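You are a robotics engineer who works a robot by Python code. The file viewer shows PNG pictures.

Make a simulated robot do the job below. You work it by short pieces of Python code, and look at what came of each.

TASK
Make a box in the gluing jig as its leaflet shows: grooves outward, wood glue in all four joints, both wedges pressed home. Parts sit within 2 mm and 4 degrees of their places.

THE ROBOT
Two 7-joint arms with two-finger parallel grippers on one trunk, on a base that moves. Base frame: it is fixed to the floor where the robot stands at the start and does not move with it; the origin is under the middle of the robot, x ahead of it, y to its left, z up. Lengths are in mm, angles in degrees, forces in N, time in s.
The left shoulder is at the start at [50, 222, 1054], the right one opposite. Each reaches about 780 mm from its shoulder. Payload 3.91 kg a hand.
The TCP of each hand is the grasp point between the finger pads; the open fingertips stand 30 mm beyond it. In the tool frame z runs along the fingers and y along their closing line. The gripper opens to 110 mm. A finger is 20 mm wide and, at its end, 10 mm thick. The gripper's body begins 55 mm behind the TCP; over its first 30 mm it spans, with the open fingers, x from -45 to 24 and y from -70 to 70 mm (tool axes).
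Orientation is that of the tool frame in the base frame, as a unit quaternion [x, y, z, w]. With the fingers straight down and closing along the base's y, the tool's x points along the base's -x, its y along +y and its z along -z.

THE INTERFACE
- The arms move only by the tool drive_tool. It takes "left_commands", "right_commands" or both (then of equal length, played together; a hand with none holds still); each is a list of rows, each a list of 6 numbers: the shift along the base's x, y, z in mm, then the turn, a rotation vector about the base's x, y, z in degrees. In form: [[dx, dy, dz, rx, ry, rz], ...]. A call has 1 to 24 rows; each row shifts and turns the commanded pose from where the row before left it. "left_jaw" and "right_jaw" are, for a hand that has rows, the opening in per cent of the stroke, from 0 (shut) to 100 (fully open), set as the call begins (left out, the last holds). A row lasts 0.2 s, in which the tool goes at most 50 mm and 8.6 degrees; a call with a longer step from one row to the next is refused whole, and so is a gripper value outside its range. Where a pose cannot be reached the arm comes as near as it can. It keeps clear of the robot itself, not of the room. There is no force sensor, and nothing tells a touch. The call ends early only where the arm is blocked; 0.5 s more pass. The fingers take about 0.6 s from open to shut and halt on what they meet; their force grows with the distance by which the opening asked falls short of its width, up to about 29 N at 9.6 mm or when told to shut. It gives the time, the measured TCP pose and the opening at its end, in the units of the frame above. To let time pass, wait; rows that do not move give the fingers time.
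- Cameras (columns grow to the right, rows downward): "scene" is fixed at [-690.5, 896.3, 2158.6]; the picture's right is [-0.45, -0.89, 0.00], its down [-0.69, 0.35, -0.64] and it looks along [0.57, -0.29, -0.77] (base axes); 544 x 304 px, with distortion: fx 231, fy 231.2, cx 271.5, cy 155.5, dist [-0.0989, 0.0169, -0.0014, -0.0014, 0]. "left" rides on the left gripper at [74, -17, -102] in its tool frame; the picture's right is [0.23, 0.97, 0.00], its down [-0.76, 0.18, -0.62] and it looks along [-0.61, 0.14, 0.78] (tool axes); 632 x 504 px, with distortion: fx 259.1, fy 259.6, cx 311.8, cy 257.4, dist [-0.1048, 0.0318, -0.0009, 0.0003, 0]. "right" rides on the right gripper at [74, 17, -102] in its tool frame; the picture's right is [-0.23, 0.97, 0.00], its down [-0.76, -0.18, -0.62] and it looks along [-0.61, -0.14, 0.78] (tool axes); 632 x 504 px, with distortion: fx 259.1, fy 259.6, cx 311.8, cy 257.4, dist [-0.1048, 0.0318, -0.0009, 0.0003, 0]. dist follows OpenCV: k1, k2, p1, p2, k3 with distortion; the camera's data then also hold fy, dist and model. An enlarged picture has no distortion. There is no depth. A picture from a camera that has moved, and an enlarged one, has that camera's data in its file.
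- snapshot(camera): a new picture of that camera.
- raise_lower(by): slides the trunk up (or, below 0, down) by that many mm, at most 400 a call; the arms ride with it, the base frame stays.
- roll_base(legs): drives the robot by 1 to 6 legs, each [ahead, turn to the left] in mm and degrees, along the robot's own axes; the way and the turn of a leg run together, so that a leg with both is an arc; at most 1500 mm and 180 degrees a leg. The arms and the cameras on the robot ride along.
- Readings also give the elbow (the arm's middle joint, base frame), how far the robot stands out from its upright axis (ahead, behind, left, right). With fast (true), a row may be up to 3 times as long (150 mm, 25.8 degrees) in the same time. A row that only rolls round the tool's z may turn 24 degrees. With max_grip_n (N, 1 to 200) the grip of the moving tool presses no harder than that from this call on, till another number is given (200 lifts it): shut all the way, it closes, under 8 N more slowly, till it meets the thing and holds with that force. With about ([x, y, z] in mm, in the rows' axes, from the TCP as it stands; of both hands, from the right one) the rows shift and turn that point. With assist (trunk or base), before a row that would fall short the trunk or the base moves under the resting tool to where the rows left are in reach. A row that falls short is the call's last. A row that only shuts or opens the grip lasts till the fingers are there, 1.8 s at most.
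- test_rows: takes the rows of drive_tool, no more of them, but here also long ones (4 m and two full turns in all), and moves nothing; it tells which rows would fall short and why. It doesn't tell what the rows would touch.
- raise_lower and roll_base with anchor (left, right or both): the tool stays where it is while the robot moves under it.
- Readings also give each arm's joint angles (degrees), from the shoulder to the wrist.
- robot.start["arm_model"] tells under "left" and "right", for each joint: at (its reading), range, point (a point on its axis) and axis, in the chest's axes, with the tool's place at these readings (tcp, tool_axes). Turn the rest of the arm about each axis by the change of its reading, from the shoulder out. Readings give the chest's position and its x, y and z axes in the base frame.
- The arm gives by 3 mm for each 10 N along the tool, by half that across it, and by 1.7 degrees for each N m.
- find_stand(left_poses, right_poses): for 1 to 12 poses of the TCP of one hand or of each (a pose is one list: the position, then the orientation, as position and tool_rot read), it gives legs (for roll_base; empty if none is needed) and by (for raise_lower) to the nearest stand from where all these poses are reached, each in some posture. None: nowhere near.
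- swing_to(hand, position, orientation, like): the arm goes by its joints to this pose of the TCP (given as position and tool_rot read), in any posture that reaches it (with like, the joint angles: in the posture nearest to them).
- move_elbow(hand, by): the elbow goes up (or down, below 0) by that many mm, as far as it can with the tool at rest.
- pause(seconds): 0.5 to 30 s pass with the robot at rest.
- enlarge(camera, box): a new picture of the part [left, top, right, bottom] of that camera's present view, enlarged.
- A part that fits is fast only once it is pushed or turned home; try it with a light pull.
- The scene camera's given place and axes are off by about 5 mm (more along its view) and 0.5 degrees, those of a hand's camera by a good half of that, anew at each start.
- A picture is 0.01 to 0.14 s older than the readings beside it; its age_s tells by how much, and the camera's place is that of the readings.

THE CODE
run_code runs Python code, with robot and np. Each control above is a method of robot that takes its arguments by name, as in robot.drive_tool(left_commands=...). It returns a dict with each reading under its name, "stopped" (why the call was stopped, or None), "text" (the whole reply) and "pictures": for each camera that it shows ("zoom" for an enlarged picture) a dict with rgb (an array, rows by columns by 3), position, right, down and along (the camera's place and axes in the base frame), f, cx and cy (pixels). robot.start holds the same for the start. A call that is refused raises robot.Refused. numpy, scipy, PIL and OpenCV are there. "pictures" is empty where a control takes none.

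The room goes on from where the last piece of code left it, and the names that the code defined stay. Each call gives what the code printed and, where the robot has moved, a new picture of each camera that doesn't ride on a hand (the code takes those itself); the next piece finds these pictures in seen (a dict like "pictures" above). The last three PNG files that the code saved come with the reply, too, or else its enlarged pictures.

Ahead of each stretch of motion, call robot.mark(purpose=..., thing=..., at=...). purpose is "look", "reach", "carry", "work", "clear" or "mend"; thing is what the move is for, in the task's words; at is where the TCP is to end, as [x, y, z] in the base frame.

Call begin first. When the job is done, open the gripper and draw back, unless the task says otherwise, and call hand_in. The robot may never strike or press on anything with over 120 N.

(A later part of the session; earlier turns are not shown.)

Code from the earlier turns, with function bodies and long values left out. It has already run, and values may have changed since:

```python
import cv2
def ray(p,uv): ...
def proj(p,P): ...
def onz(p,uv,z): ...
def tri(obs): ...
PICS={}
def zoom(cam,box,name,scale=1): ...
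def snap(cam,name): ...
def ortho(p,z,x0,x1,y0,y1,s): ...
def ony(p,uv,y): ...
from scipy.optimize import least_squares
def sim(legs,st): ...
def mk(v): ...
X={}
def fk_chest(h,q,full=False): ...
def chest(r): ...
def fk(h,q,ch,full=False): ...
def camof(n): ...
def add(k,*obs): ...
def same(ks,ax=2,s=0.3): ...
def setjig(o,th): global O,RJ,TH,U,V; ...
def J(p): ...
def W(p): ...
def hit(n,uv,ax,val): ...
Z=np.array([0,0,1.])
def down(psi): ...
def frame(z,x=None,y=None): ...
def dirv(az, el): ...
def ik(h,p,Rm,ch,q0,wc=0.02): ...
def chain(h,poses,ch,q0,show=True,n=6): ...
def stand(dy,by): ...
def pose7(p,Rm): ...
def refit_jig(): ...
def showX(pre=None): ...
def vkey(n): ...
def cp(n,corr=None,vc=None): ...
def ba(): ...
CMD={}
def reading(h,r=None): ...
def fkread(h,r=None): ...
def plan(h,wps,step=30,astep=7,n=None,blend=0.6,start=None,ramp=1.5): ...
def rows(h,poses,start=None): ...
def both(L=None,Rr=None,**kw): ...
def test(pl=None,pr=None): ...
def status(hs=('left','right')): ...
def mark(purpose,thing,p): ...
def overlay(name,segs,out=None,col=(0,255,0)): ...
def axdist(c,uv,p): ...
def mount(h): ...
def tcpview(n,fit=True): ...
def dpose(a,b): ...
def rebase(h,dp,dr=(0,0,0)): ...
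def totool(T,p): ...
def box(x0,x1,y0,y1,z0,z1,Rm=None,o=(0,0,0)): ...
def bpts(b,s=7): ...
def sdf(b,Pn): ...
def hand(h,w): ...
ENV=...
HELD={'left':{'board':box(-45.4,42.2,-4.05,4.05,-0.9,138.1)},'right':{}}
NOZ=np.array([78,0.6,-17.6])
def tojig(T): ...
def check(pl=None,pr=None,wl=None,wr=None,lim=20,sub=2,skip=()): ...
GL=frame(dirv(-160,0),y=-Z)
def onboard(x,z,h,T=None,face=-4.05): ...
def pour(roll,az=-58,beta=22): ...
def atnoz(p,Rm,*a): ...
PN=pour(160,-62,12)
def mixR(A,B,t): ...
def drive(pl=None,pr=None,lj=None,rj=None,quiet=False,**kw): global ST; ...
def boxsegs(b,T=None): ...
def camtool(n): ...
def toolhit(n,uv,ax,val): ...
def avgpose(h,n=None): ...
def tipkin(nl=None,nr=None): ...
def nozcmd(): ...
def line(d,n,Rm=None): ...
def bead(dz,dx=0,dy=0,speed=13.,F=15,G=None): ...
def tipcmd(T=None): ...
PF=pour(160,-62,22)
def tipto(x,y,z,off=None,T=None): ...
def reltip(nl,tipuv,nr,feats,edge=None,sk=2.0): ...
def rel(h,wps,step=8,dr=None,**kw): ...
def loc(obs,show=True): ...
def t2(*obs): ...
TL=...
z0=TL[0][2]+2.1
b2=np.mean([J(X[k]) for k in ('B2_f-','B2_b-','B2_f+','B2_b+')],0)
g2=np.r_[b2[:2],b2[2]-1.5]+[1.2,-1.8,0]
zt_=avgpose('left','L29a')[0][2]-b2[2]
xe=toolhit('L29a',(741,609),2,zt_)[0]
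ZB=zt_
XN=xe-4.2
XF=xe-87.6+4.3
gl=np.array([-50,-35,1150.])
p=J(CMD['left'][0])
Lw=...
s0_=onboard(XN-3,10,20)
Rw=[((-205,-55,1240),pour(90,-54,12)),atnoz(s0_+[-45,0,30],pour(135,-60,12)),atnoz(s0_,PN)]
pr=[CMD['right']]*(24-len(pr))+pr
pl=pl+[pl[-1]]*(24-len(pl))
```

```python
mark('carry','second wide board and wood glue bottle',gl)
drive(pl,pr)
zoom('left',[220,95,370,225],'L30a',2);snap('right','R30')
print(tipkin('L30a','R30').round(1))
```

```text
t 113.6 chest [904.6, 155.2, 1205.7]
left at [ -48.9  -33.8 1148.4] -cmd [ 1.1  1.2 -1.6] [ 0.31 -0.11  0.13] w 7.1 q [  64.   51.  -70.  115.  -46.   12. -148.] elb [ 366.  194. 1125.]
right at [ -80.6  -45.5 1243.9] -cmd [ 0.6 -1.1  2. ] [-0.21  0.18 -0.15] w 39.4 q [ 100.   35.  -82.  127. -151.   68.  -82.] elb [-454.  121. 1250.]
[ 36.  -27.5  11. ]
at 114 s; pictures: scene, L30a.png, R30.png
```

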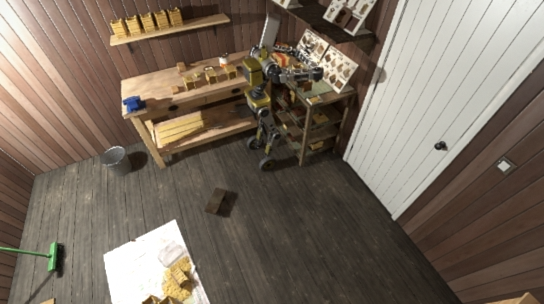

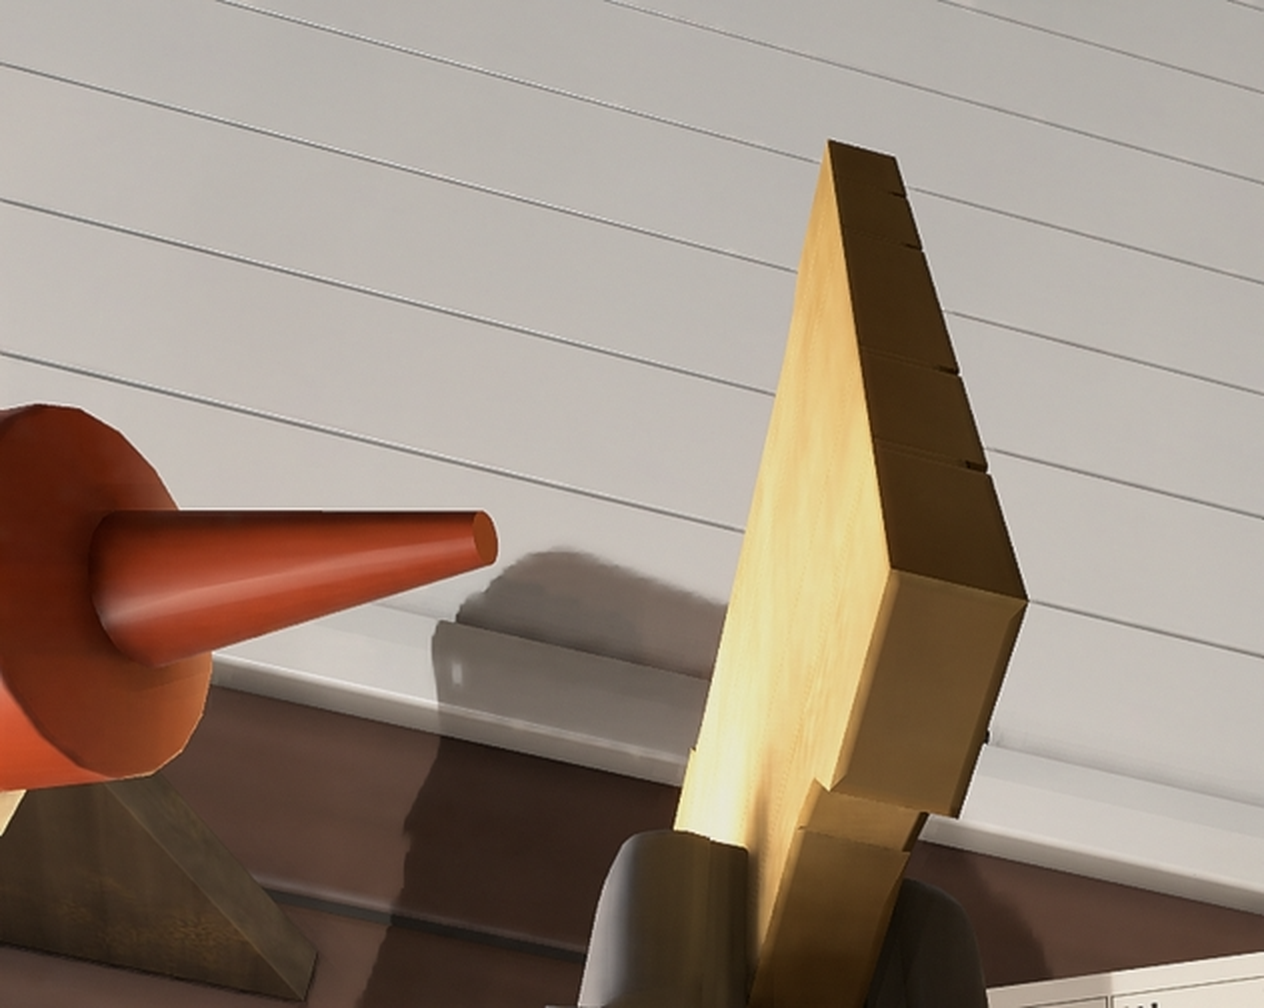

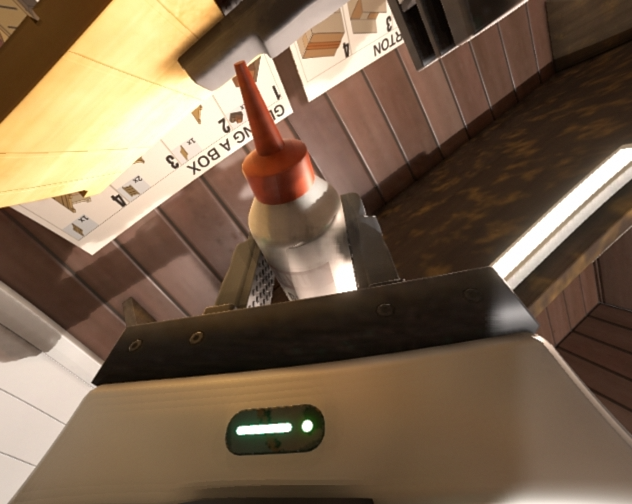

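```python
print('board',[toolhit('L30a',uv,2,z).round(1) for uv,z in [((891,569),ZB),((1029,601),ZB),((828,139),ZB+139),((896,157),ZB+139)]])
tv=toolhit('L30a',(485,537),2,11.);print(tv.round(1))
d=GL@(np.array([40.0,-7.8,8])-tv)
pr=plan('right',[atnoz(nozcmd()+d,PN)],step=9)
mark('work','wood glue on the second wide board',J(pr[-1][0]));drive(None,pr)
def findtip(n):
    im=PICS[n]['rgb'].astype(int);m=(im[...,0]>70)&(im[...,1]<0.56*im[...,0])&(im[...,2]<0.4*im[...,0])
    m=cv2.morphologyEx(m.astype(np.uint8),cv2.MORPH_OPEN,np.ones((7,7),np.uint8))
    k,lab,st,_=cv2.connectedComponentsWithStats(m);j=1+np.argmax(st[1:,4]);ys,xs=np.nonzero(lab==j);e=xs>xs.max()-22
    return (xs.max()-11,(ys[e].min()+ys[e].max())/2)
print(findtip('L30a'))
zoom('left',[220,95,370,225],'L31a',2);uv=findtip('L31a');tk=tipkin('L31a');print(uv,tk.round(1),toolhit('L31a',uv,2,8).round(1))
```

```text
board [array([44.8, -3.9, -1.6]), array([44.9,  3.9, -1.6]), array([ 44.7,  -3.9, 137.4]), array([ 44.7,   4. , 137.4])]
[ 37.  -26.6  11. ]
t 114.7 chest [904.5, 155.3, 1204.4]
right at [ -78.5  -42.4 1227. ] -cmd [ 0.8 -1.8  3.9] [-0.22 -0.01 -0.11] w 39.4 q [  98.   35.  -85.  128. -154.   68.  -79.] elb [-454.  123. 1243.]
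(np.int64(485), np.float64(540.0))
(np.int64(780), np.float64(581.5)) [ 37.4 -10.7   7.9] [39.5 -8.8  8. ]
at 115 s; pictures: scene, L31a.png
```

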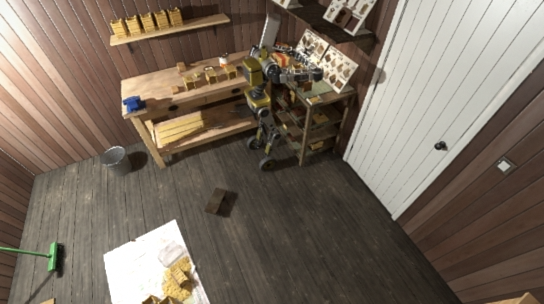

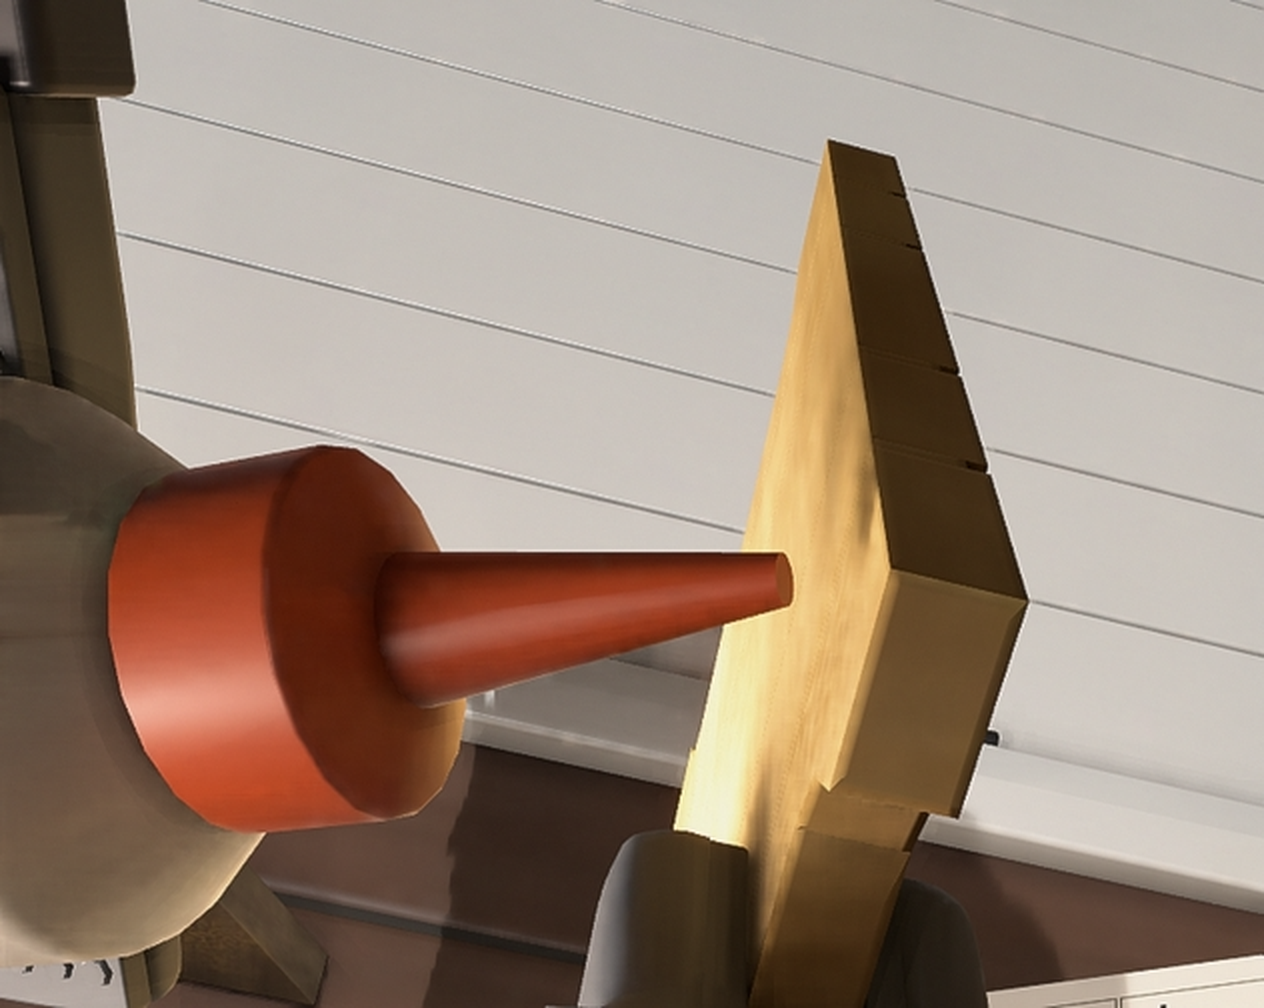

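```python
mark('work','wood glue on the second wide board',J(CMD['right'][0])+GL@[0,0,123])
bead(62,0.6,1.3,speed=16,F=22)
zoom('left',[220,95,370,225],'L32a',2);uv=findtip('L32a');tk=tipkin('L32a');tv=toolhit('L32a',uv,2,70);print(uv,tk.round(1),tv.round(1))
zoom('right',[120,0,450,170],'R32a',2)
```

```text
squeezed width 38.7 118.9
t 119.6 chest [904.5, 155.3, 1204.4]
right at [-139.6  -62.  1223.6] -cmd [-1.8 -0.8  1.8] [-0.2   0.03  0.08] w 39.0 q [  97.   48.  -84.  129. -151.   57.  -85.] elb [-505.  158. 1233.]
(np.int64(794), np.float64(300.5)) [40.  -7.1 72.2] [41.8 -7.9 70. ]
at 120 s; pictures: scene, L32a.png, R32a.png
```

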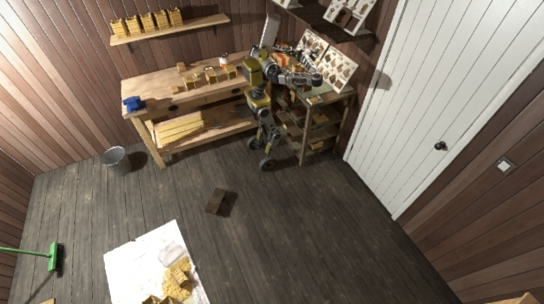

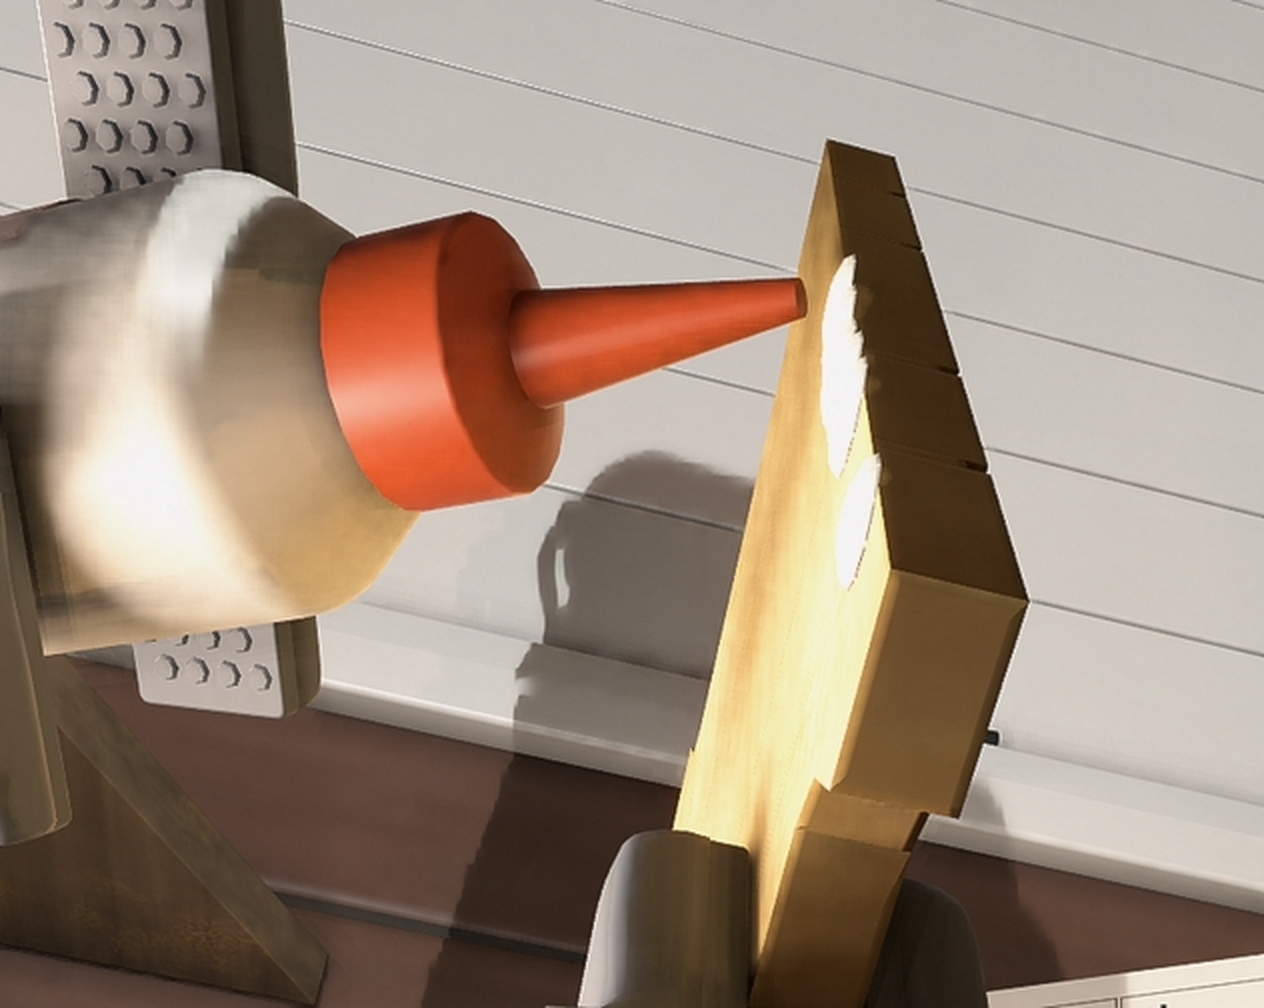

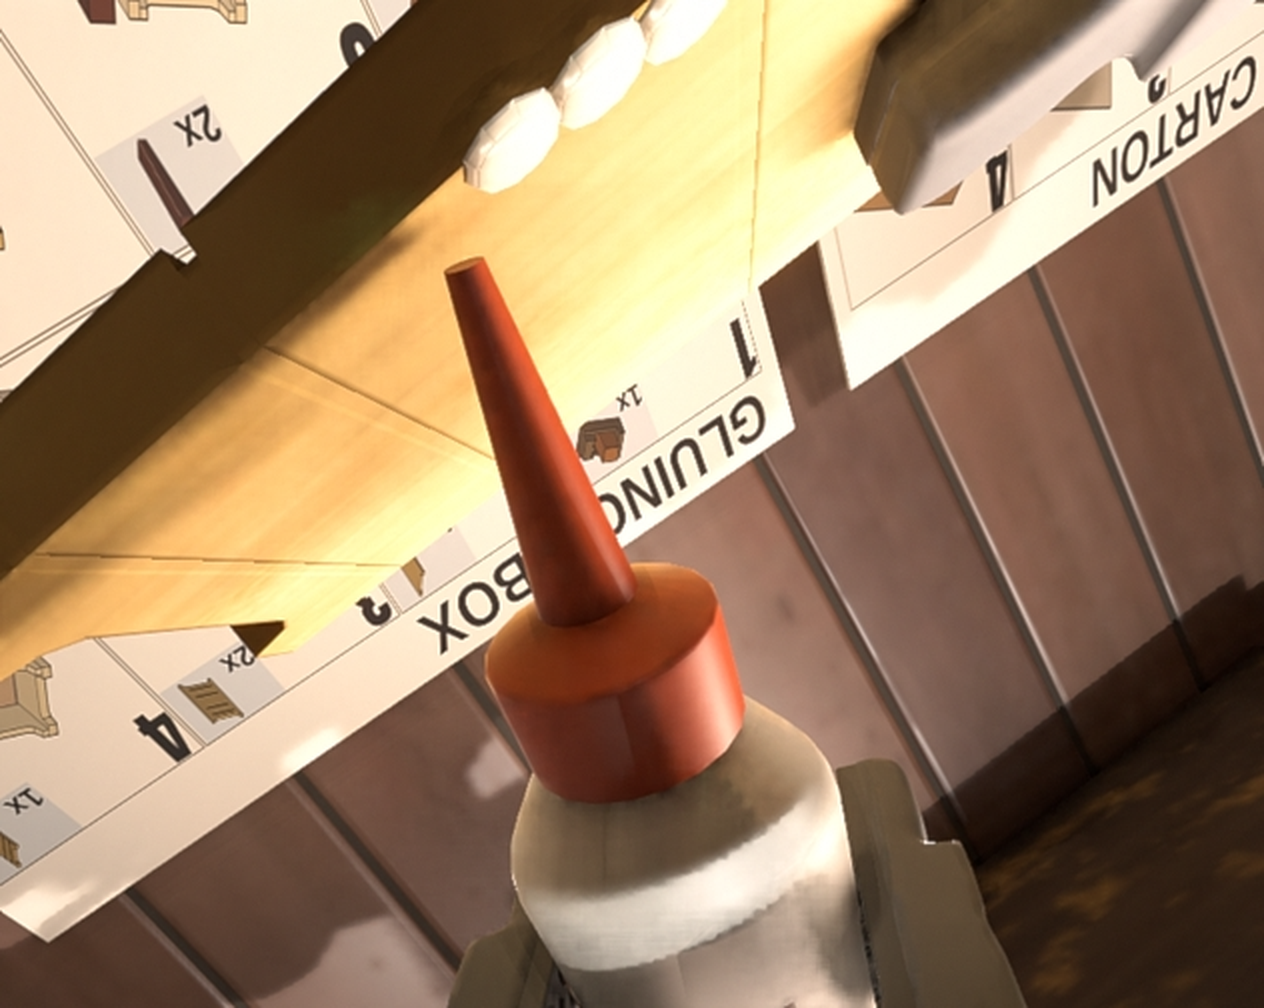

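```python
bead(61,-1.4,1.0,speed=16,F=22)
zoom('left',[270,95,370,185],'L33a',2);uv=findtip('L33a');tk=tipkin('L33a');tv=toolhit('L33a',uv,2,131.5);print(uv,tk.round(1),tv.round(1))
```

```text
squeezed width 38.9 123.8
t 124.4 chest [904.5, 155.3, 1204.4]
right at [-195.1  -83.  1222.1] -cmd [-0.4  0.4  1.3] [-0.03 -0.02 -0.14] w 39.1 q [  96.   58.  -85.  127. -147.   45.  -92.] elb [-541.  200. 1226.]
(np.int64(595), np.float64(263.0)) [ 39.4  -5.8 131.3] [ 39.8  -6.  131.5]
at 124 s; pictures: scene, L33a.png
```

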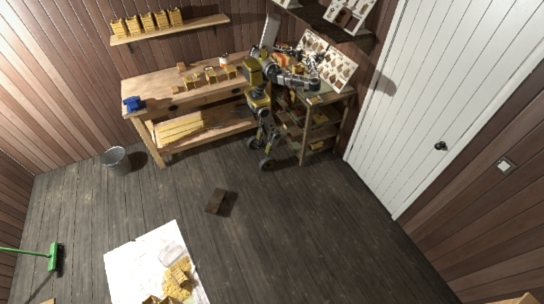

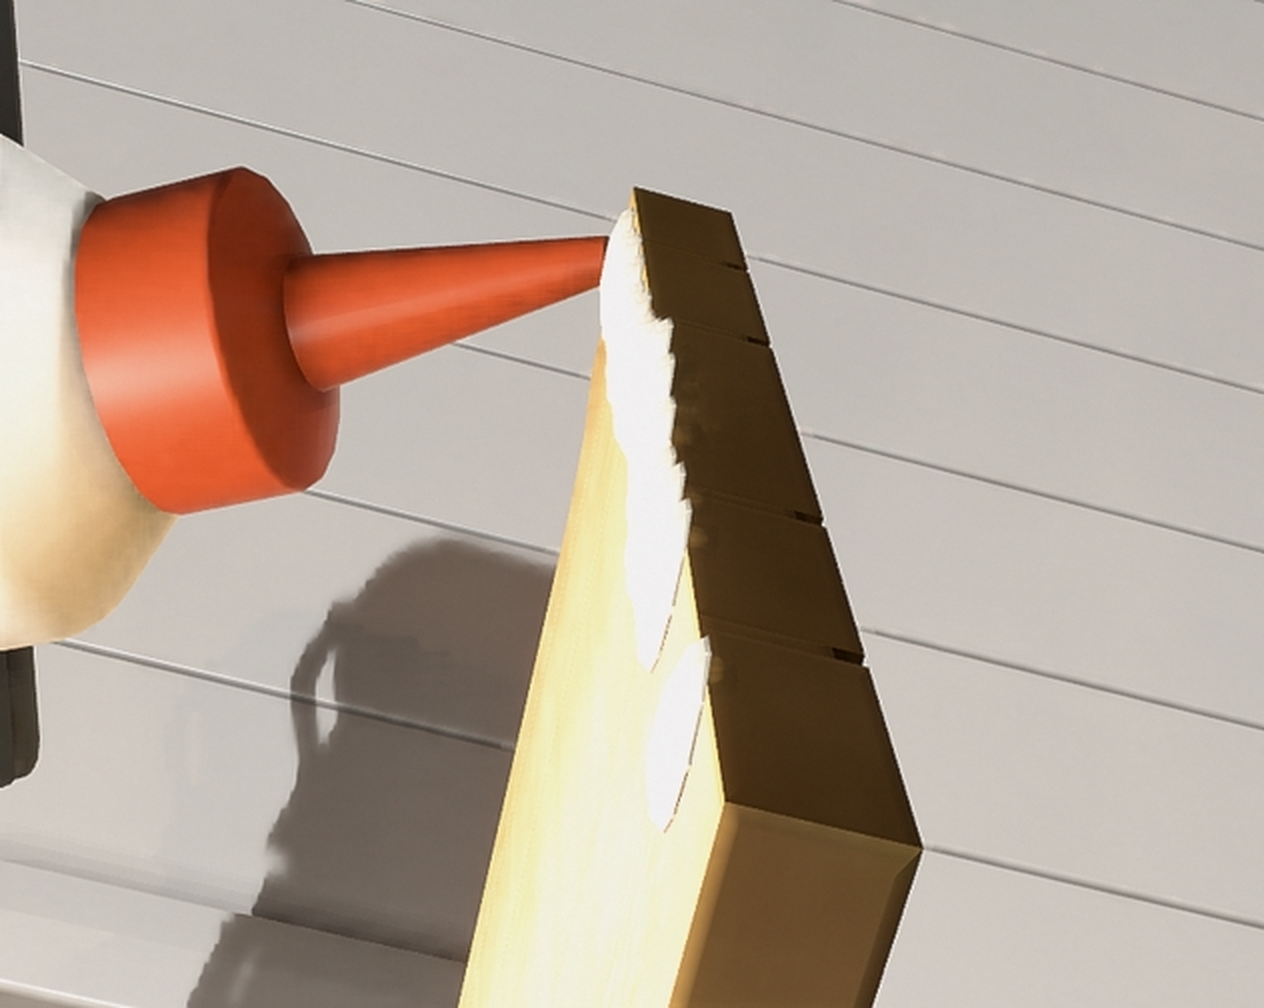

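```python
OFF=np.array([39.9,-5.5,131.5])-tipcmd();print(OFF.round(1))
pr=plan('right',[atnoz(tipto(34,-20,130),mixR(PN,PF,.2),14),atnoz(tipto(-28,-20,130),PF),atnoz(tipto(XF,-9.5,129),PF,10)],step=25);check(None,pr)
mark('work','wood glue on the second wide board',J(pr[-1][0]))
drive(None,pr)
zoom('left',[270,110,370,230],'L34a',2);zoom('right',[120,0,420,190],'R34a',2)
```

```text
[ 0.  -2.6  1.5]
clearance [((0.1, 0.5), ('R:noztip', 'L:board')), ((5.5, 0.5), ('R:noz', 'L:board')), ((10.2, 7.0), ('R:cam', 'L:board')), ((16.9, 0.5), ('R:cap', 'L:board'))]
t 126.4 chest [905.3, 157.1, 1198.5]
right at [-160.3 -167.5 1218.7] -cmd [-0.1 -1.3  0.6] [-0.15 -0.35  0.05] w 39.2 q [ 104.   42.  -90.  102. -127.   43. -107.] elb [-484.  143. 1256.]
at 126 s; pictures: scene, L34a.png, R34a.png
```

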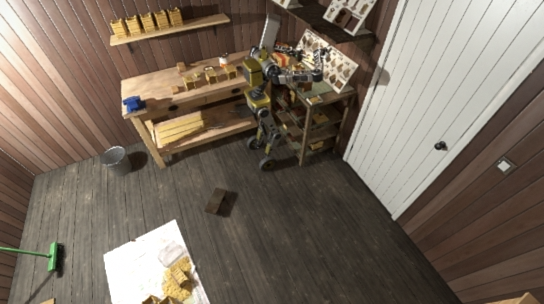

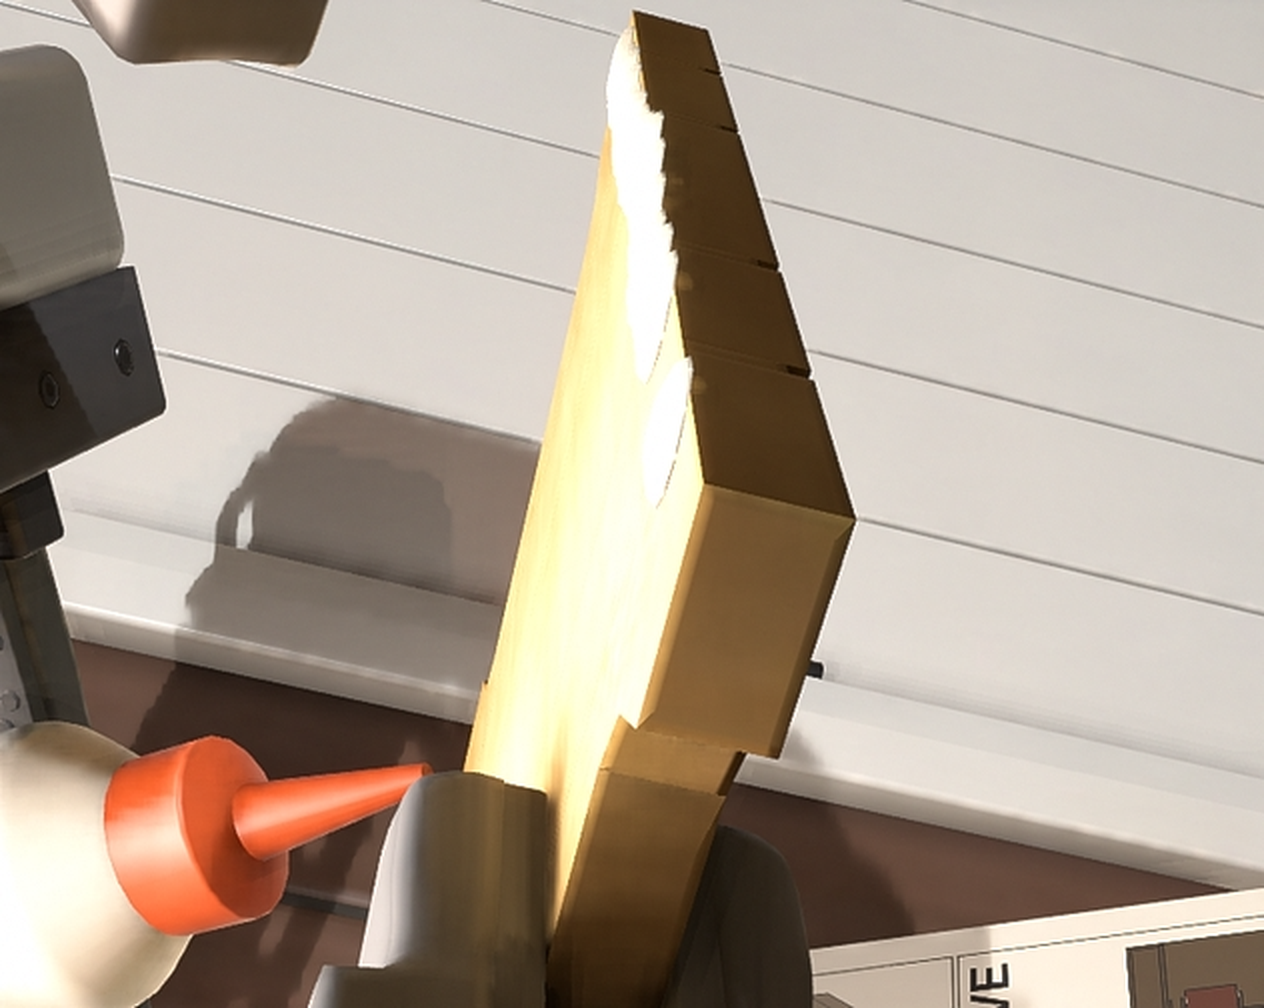

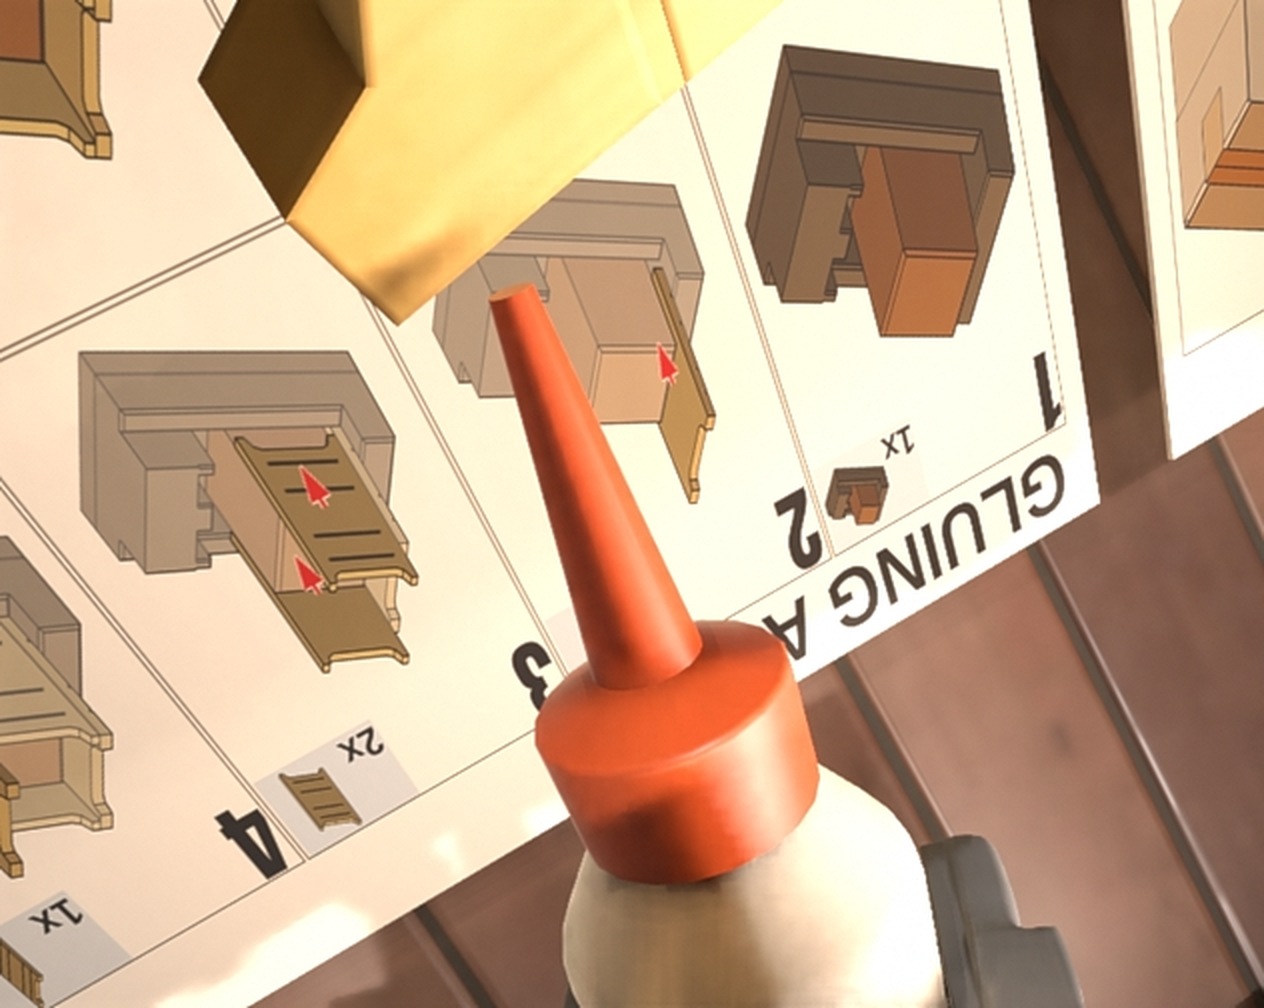

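```python
xf=xe-87.6
tv=reltip('L34a',(424,776),'R34a',[((398,326),(xf,-3.9,137.4)),((285,218),(xf+13.4,-3.9,137.4))],[((690,82),(xf,-3.9,100))])
d=np.array([XF,-7.0,tv[2]])-tv;print(d.round(1))
mark('work','wood glue on the second wide board',J(CMD['right'][0])+GL@[0,0,-121])
drive(None,line(GL@d,2),quiet=True)
bead(-45,0,0,speed=16,F=22)
zoom('right',[60,0,360,190],'R35a',2)
print(tipkin(None,'R35a').round(1))
```

```text
kin [-40.9  -8.8 128.4] fit [-39.   -8.6 129. ] res 1.6
[0.6 1.6 0. ]
squeezed width 38.8 130.1
t 130.8 chest [905.2, 157.1, 1198.5]
right at [-118.6 -153.4 1217.6] -cmd [-0.5 -3.2  1.1] [-0.24 -0.34 -0.07] w 39.3 q [ 103.   37.  -89.  104. -132.   48. -100.] elb [-458.  128. 1257.]
[-41.   -7.4  84.8]
at 131 s; pictures: scene, R35a.png
```

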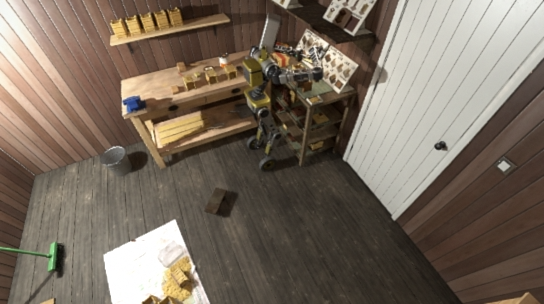

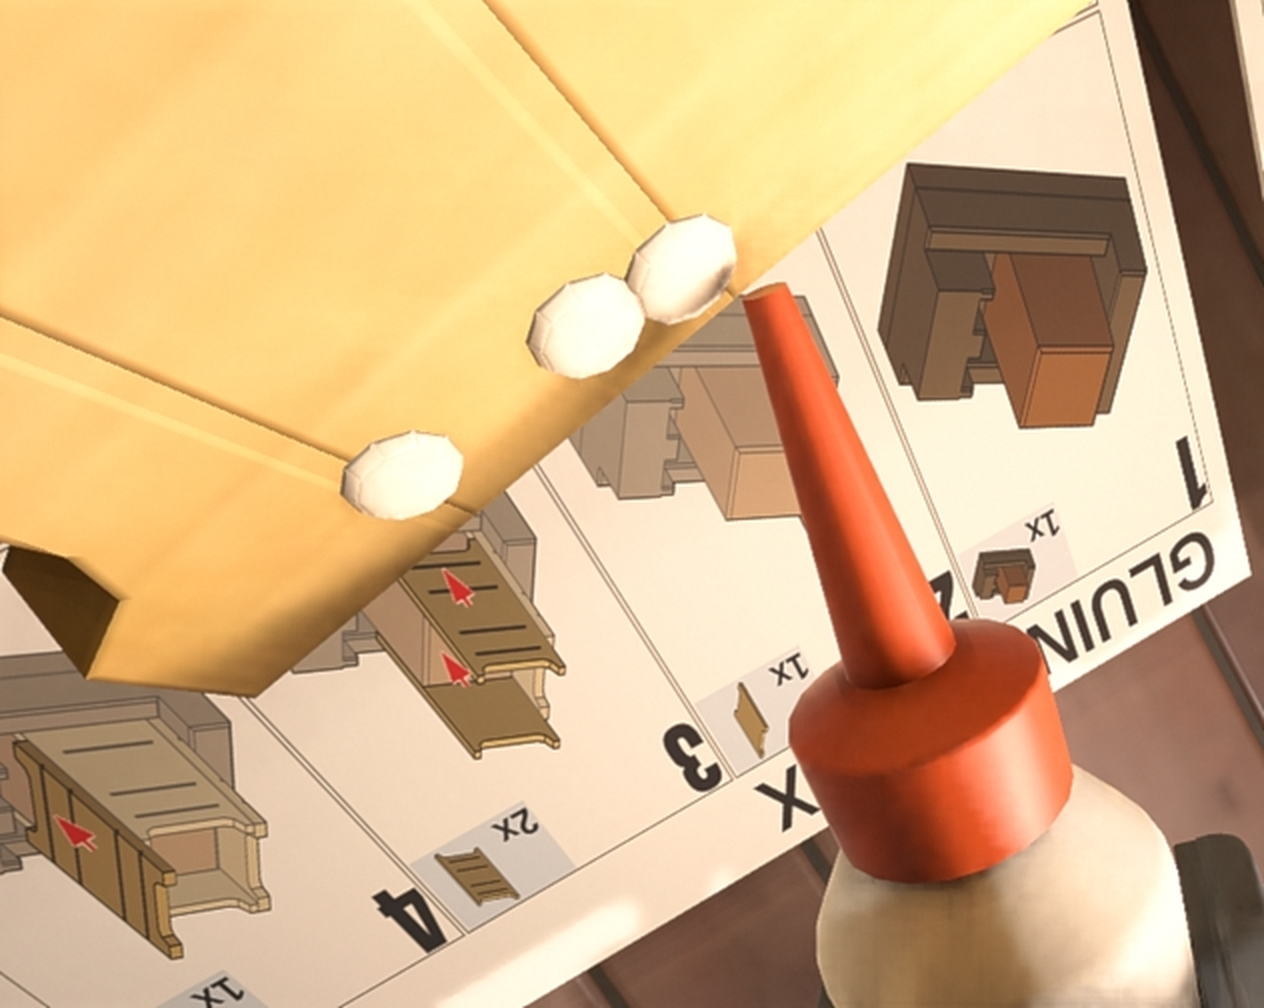

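```python
def reltip2(nr,feats,edge):
    TL=avgpose('left');TR=avgpose('right',nr);Rr=TL[1].T@TR[1];t0=tipkin(None,nr);cr=camtool(nr)
    def f(t):
        o=list((t-t0)/3)
        for uv,p in feats:
            q=(np.array(p)-t)@Rr+NOZ;o+=list(np.cross(q-cr['position'],ray(cr,uv))/.3)
        for uv,p in edge:
            q=(np.array(p)-t)@Rr+NOZ;n=np.cross(Rr.T@Z,ray(cr,uv));o.append((q-cr['position'])@n/np.linalg.norm(n)/.3)
        return np.array(o)
    s=least_squares(f,t0);t=s.x
    def onface(uv):
        o=t+Rr@(cr['position']-NOZ);d=Rr@ray(cr,uv);return (o+d*(-3.9-o[1])/d[1]).round(1)
    print('kin',t0.round(1),'fit',t.round(1));return t,onface
t,of=reltip2('R35a',[((257,697),(xf,-3.9,137.4)),((87,679),(xf+13.4,-3.9,137.4))],[((1050,34),(xf,-3.9,60))])
print([of(uv) for uv in [(402,474),(586,325),(682,268),(475,512),(735,294)]],'edge',xf)
t,of=reltip2('R12a',[((291,661),(-45.4,-3.9,138.3)),((122,635),(-32,-3.9,138.3))],[((940,132),(-45.4,-3.9,60))])
print([of(uv) for uv in [(300,595),(452,482),(685,280)]],'edge',-45.4)
```

```text
kin [-41.   -7.4  84.8] fit [-38.9  -6.3  85.7]
[array([-34.4,  -3.9, 112.3]), array([-35. ,  -3.9,  96.3]), array([-36.8,  -3.9,  89.3]), array([-42.5,  -3.9, 112.8]), array([-42.3,  -3.9,  87.8])] edge -42.748773326973605
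kin [-42.8  -2.   84. ] fit [-41.8  -6.3  91.2]
[array([-40. ,  -3.9, 130.9]), array([-41.2,  -3.9, 116.8]), array([-40.7,  -3.9,  95.2])] edge -45.4
at 131 s; pictures: none, as the robot has not moved
```

```python
mark('mend','wood glue on the second wide board',J(CMD['right'][0])+GL@[0,0,45])
drive(None,line(GL@[-0.8,0.2,6],2),quiet=True)
bead(39,-1.6,0.9,speed=14,F=22)
zoom('right',[120,0,420,190],'R36a',2);zoom('left',[270,110,370,230],'L36a',2)
```

```text
squeezed width 38.8 134.8
t 135.5 chest [905.3, 157.1, 1198.5]
right at [-158.4 -169.5 1214.9] -cmd [ 1.1 -1.6 -0.5] [-0.24 -0.34 -0.07] w 39.2 q [ 102.   42.  -90.  102. -127.   43. -107.] elb [-480.  141. 1248.]
at 136 s; pictures: scene, R36a.png, L36a.png
```

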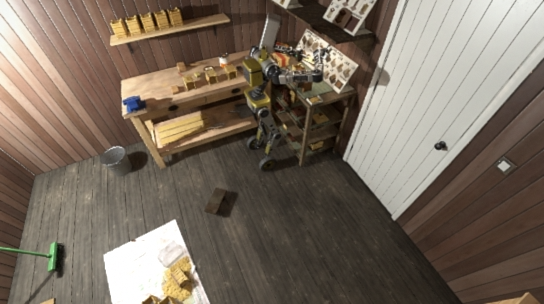

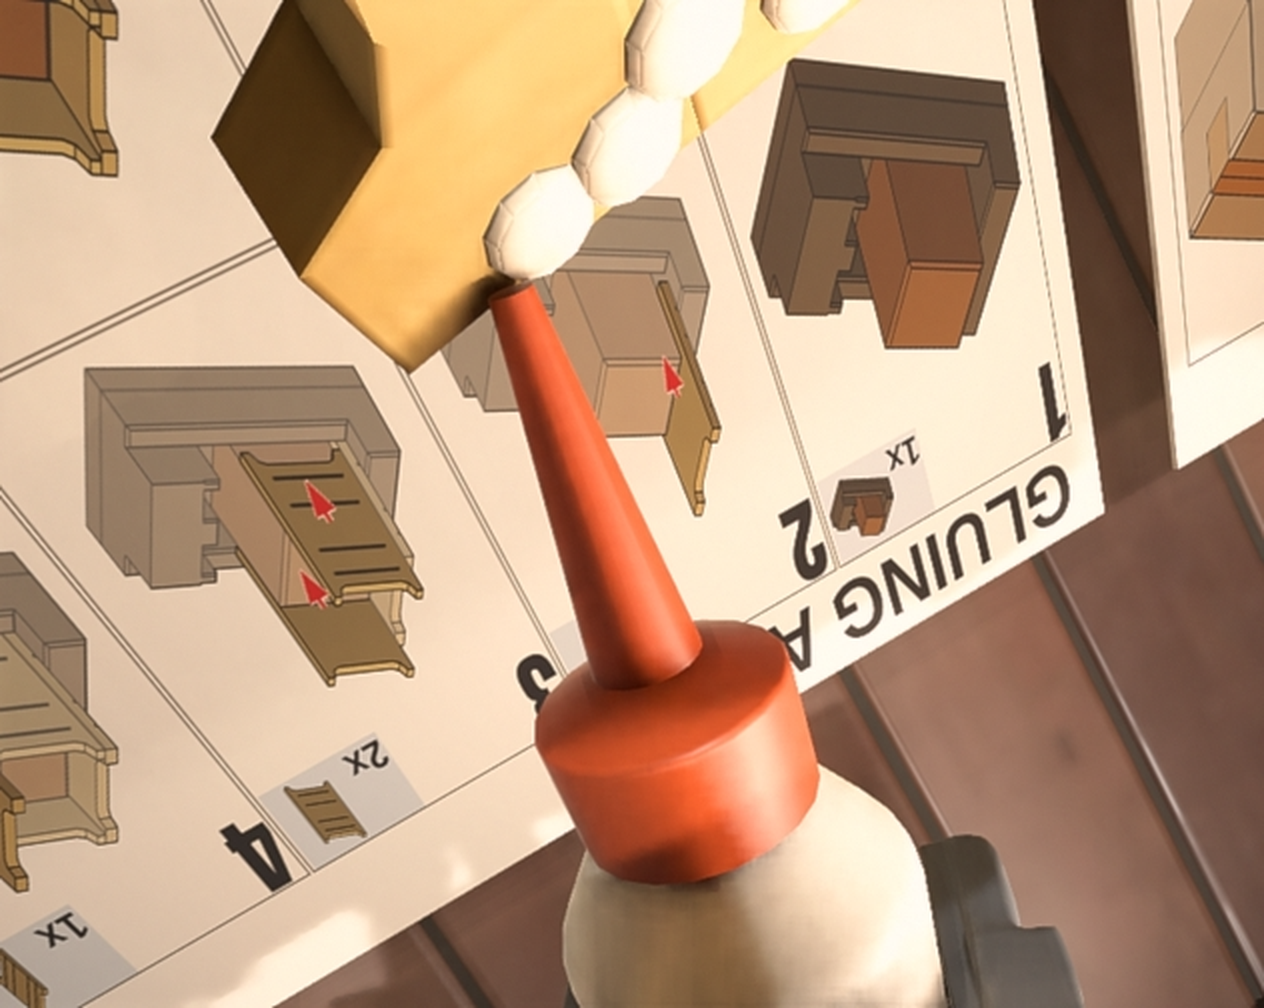

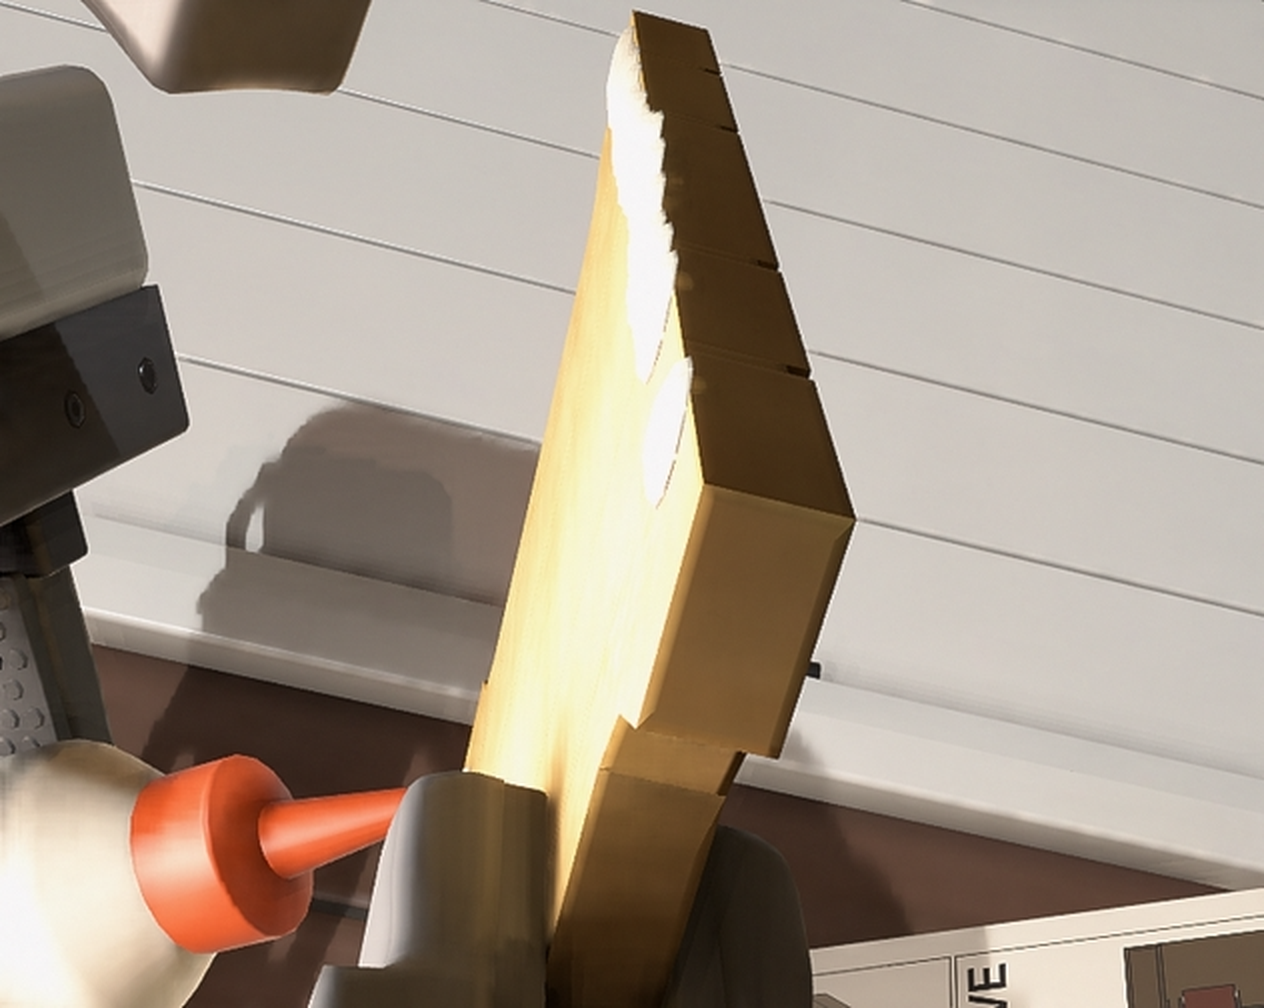

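```python
p=J(CMD['right'][0])
pr=plan('right',[(p+GL@[0.5,-4,-12],PF),(p+GL@[1,-4,-38],PF),(p+GL@[1.2,-1.2,-48],PF)],step=16)
mark('work','wood glue on the second wide board',J(pr[-1][0]));drive(None,pr)
zoom('right',[60,0,360,190],'R37a',2)
```

```text
t 136.9 chest [905.3, 157.1, 1198.5]
right at [-113.1 -150.7 1217.7] -cmd [ 1.8 -0.4  1.1] [-0.24 -0.34 -0.07] w 39.3 q [ 102.   36.  -88.  104. -132.   49. -100.] elb [-457.  124. 1254.]
at 137 s; pictures: scene, R37a.png
```

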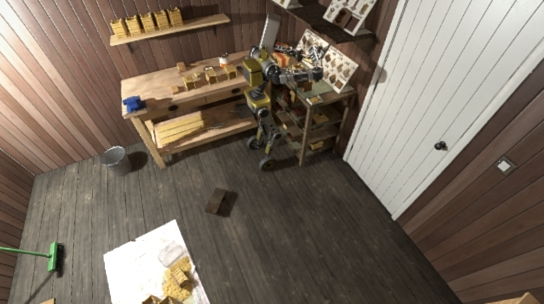

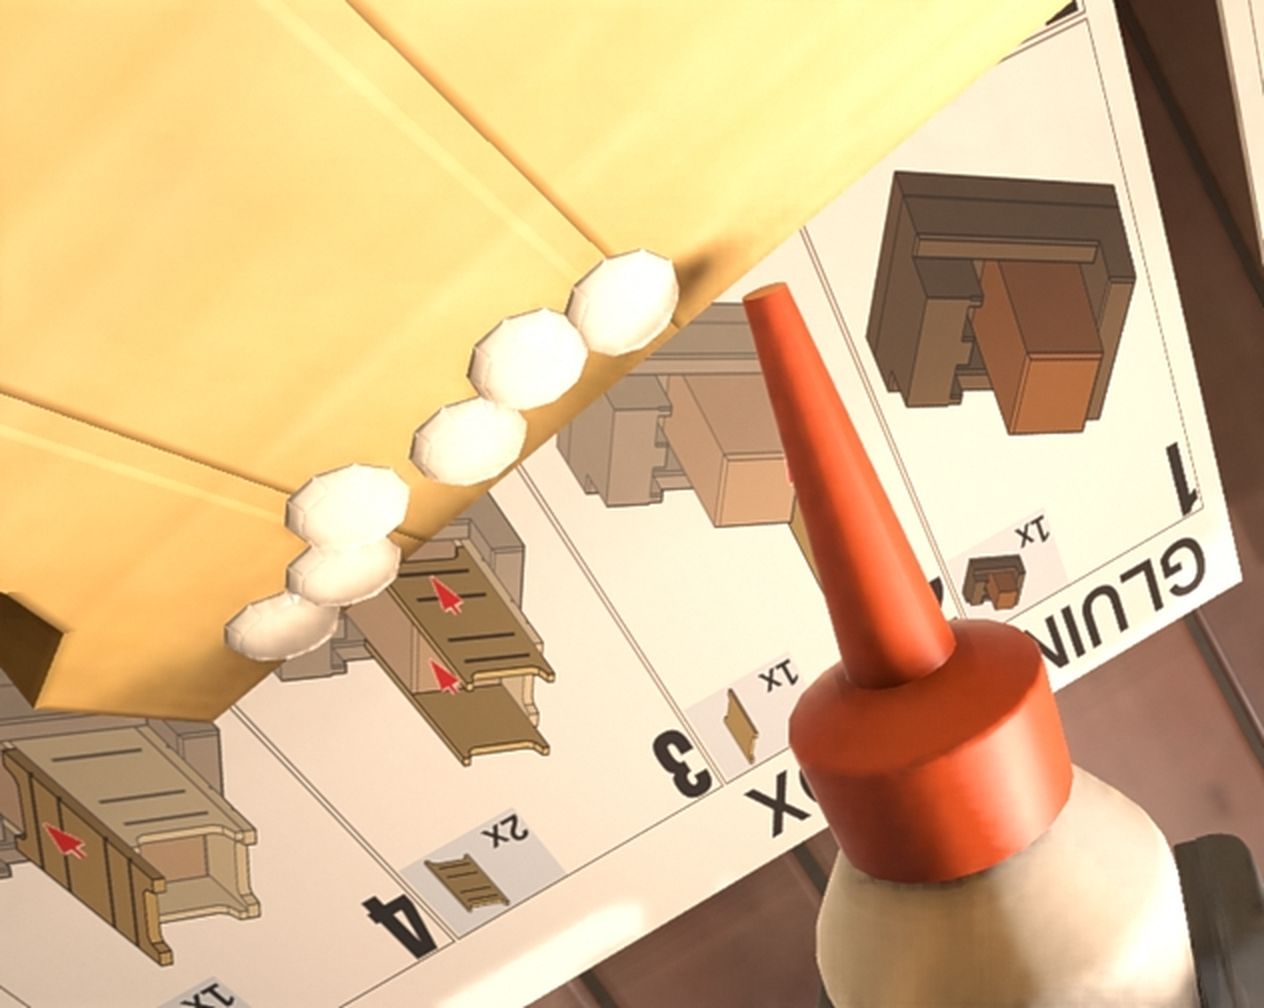

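```python
t,of=reltip2('R37a',[((214,722),(xf,-3.9,137.4)),((36,708),(xf+13.4,-3.9,137.4)),((680,328),(-42.6,-3.9,87.8)),((412,545),(-42.6,-3.9,112.8))],[((1000,62),(xf,-3.9,60))])
d=np.array([-39.0,-6.2,t[2]])-t;print(d.round(1))
drive(None,line(GL@(d+[0,0,-1]),1),quiet=True)
bead(-73,0.3,0.0,speed=15.3,F=22)
zoom('right',[0,0,360,220],'R38a',2)
```

```text
kin [-40.7  -8.3  79.4] fit [-39.   -7.1  80.8]
[-0.   0.9  0. ]
squeezed width 38.8 142.7
t 143.4 chest [905.6, 155.5, 1198.4]
right at [ -42.4 -126.2 1217.4] -cmd [ 3.1 -1.4  1.7] [-0.01 -0.44 -0.24] w 39.3 q [ 104.   25.  -89.  103. -137.   57.  -90.] elb [-404.  103. 1262.]
at 143 s; pictures: scene, R38a.png
```

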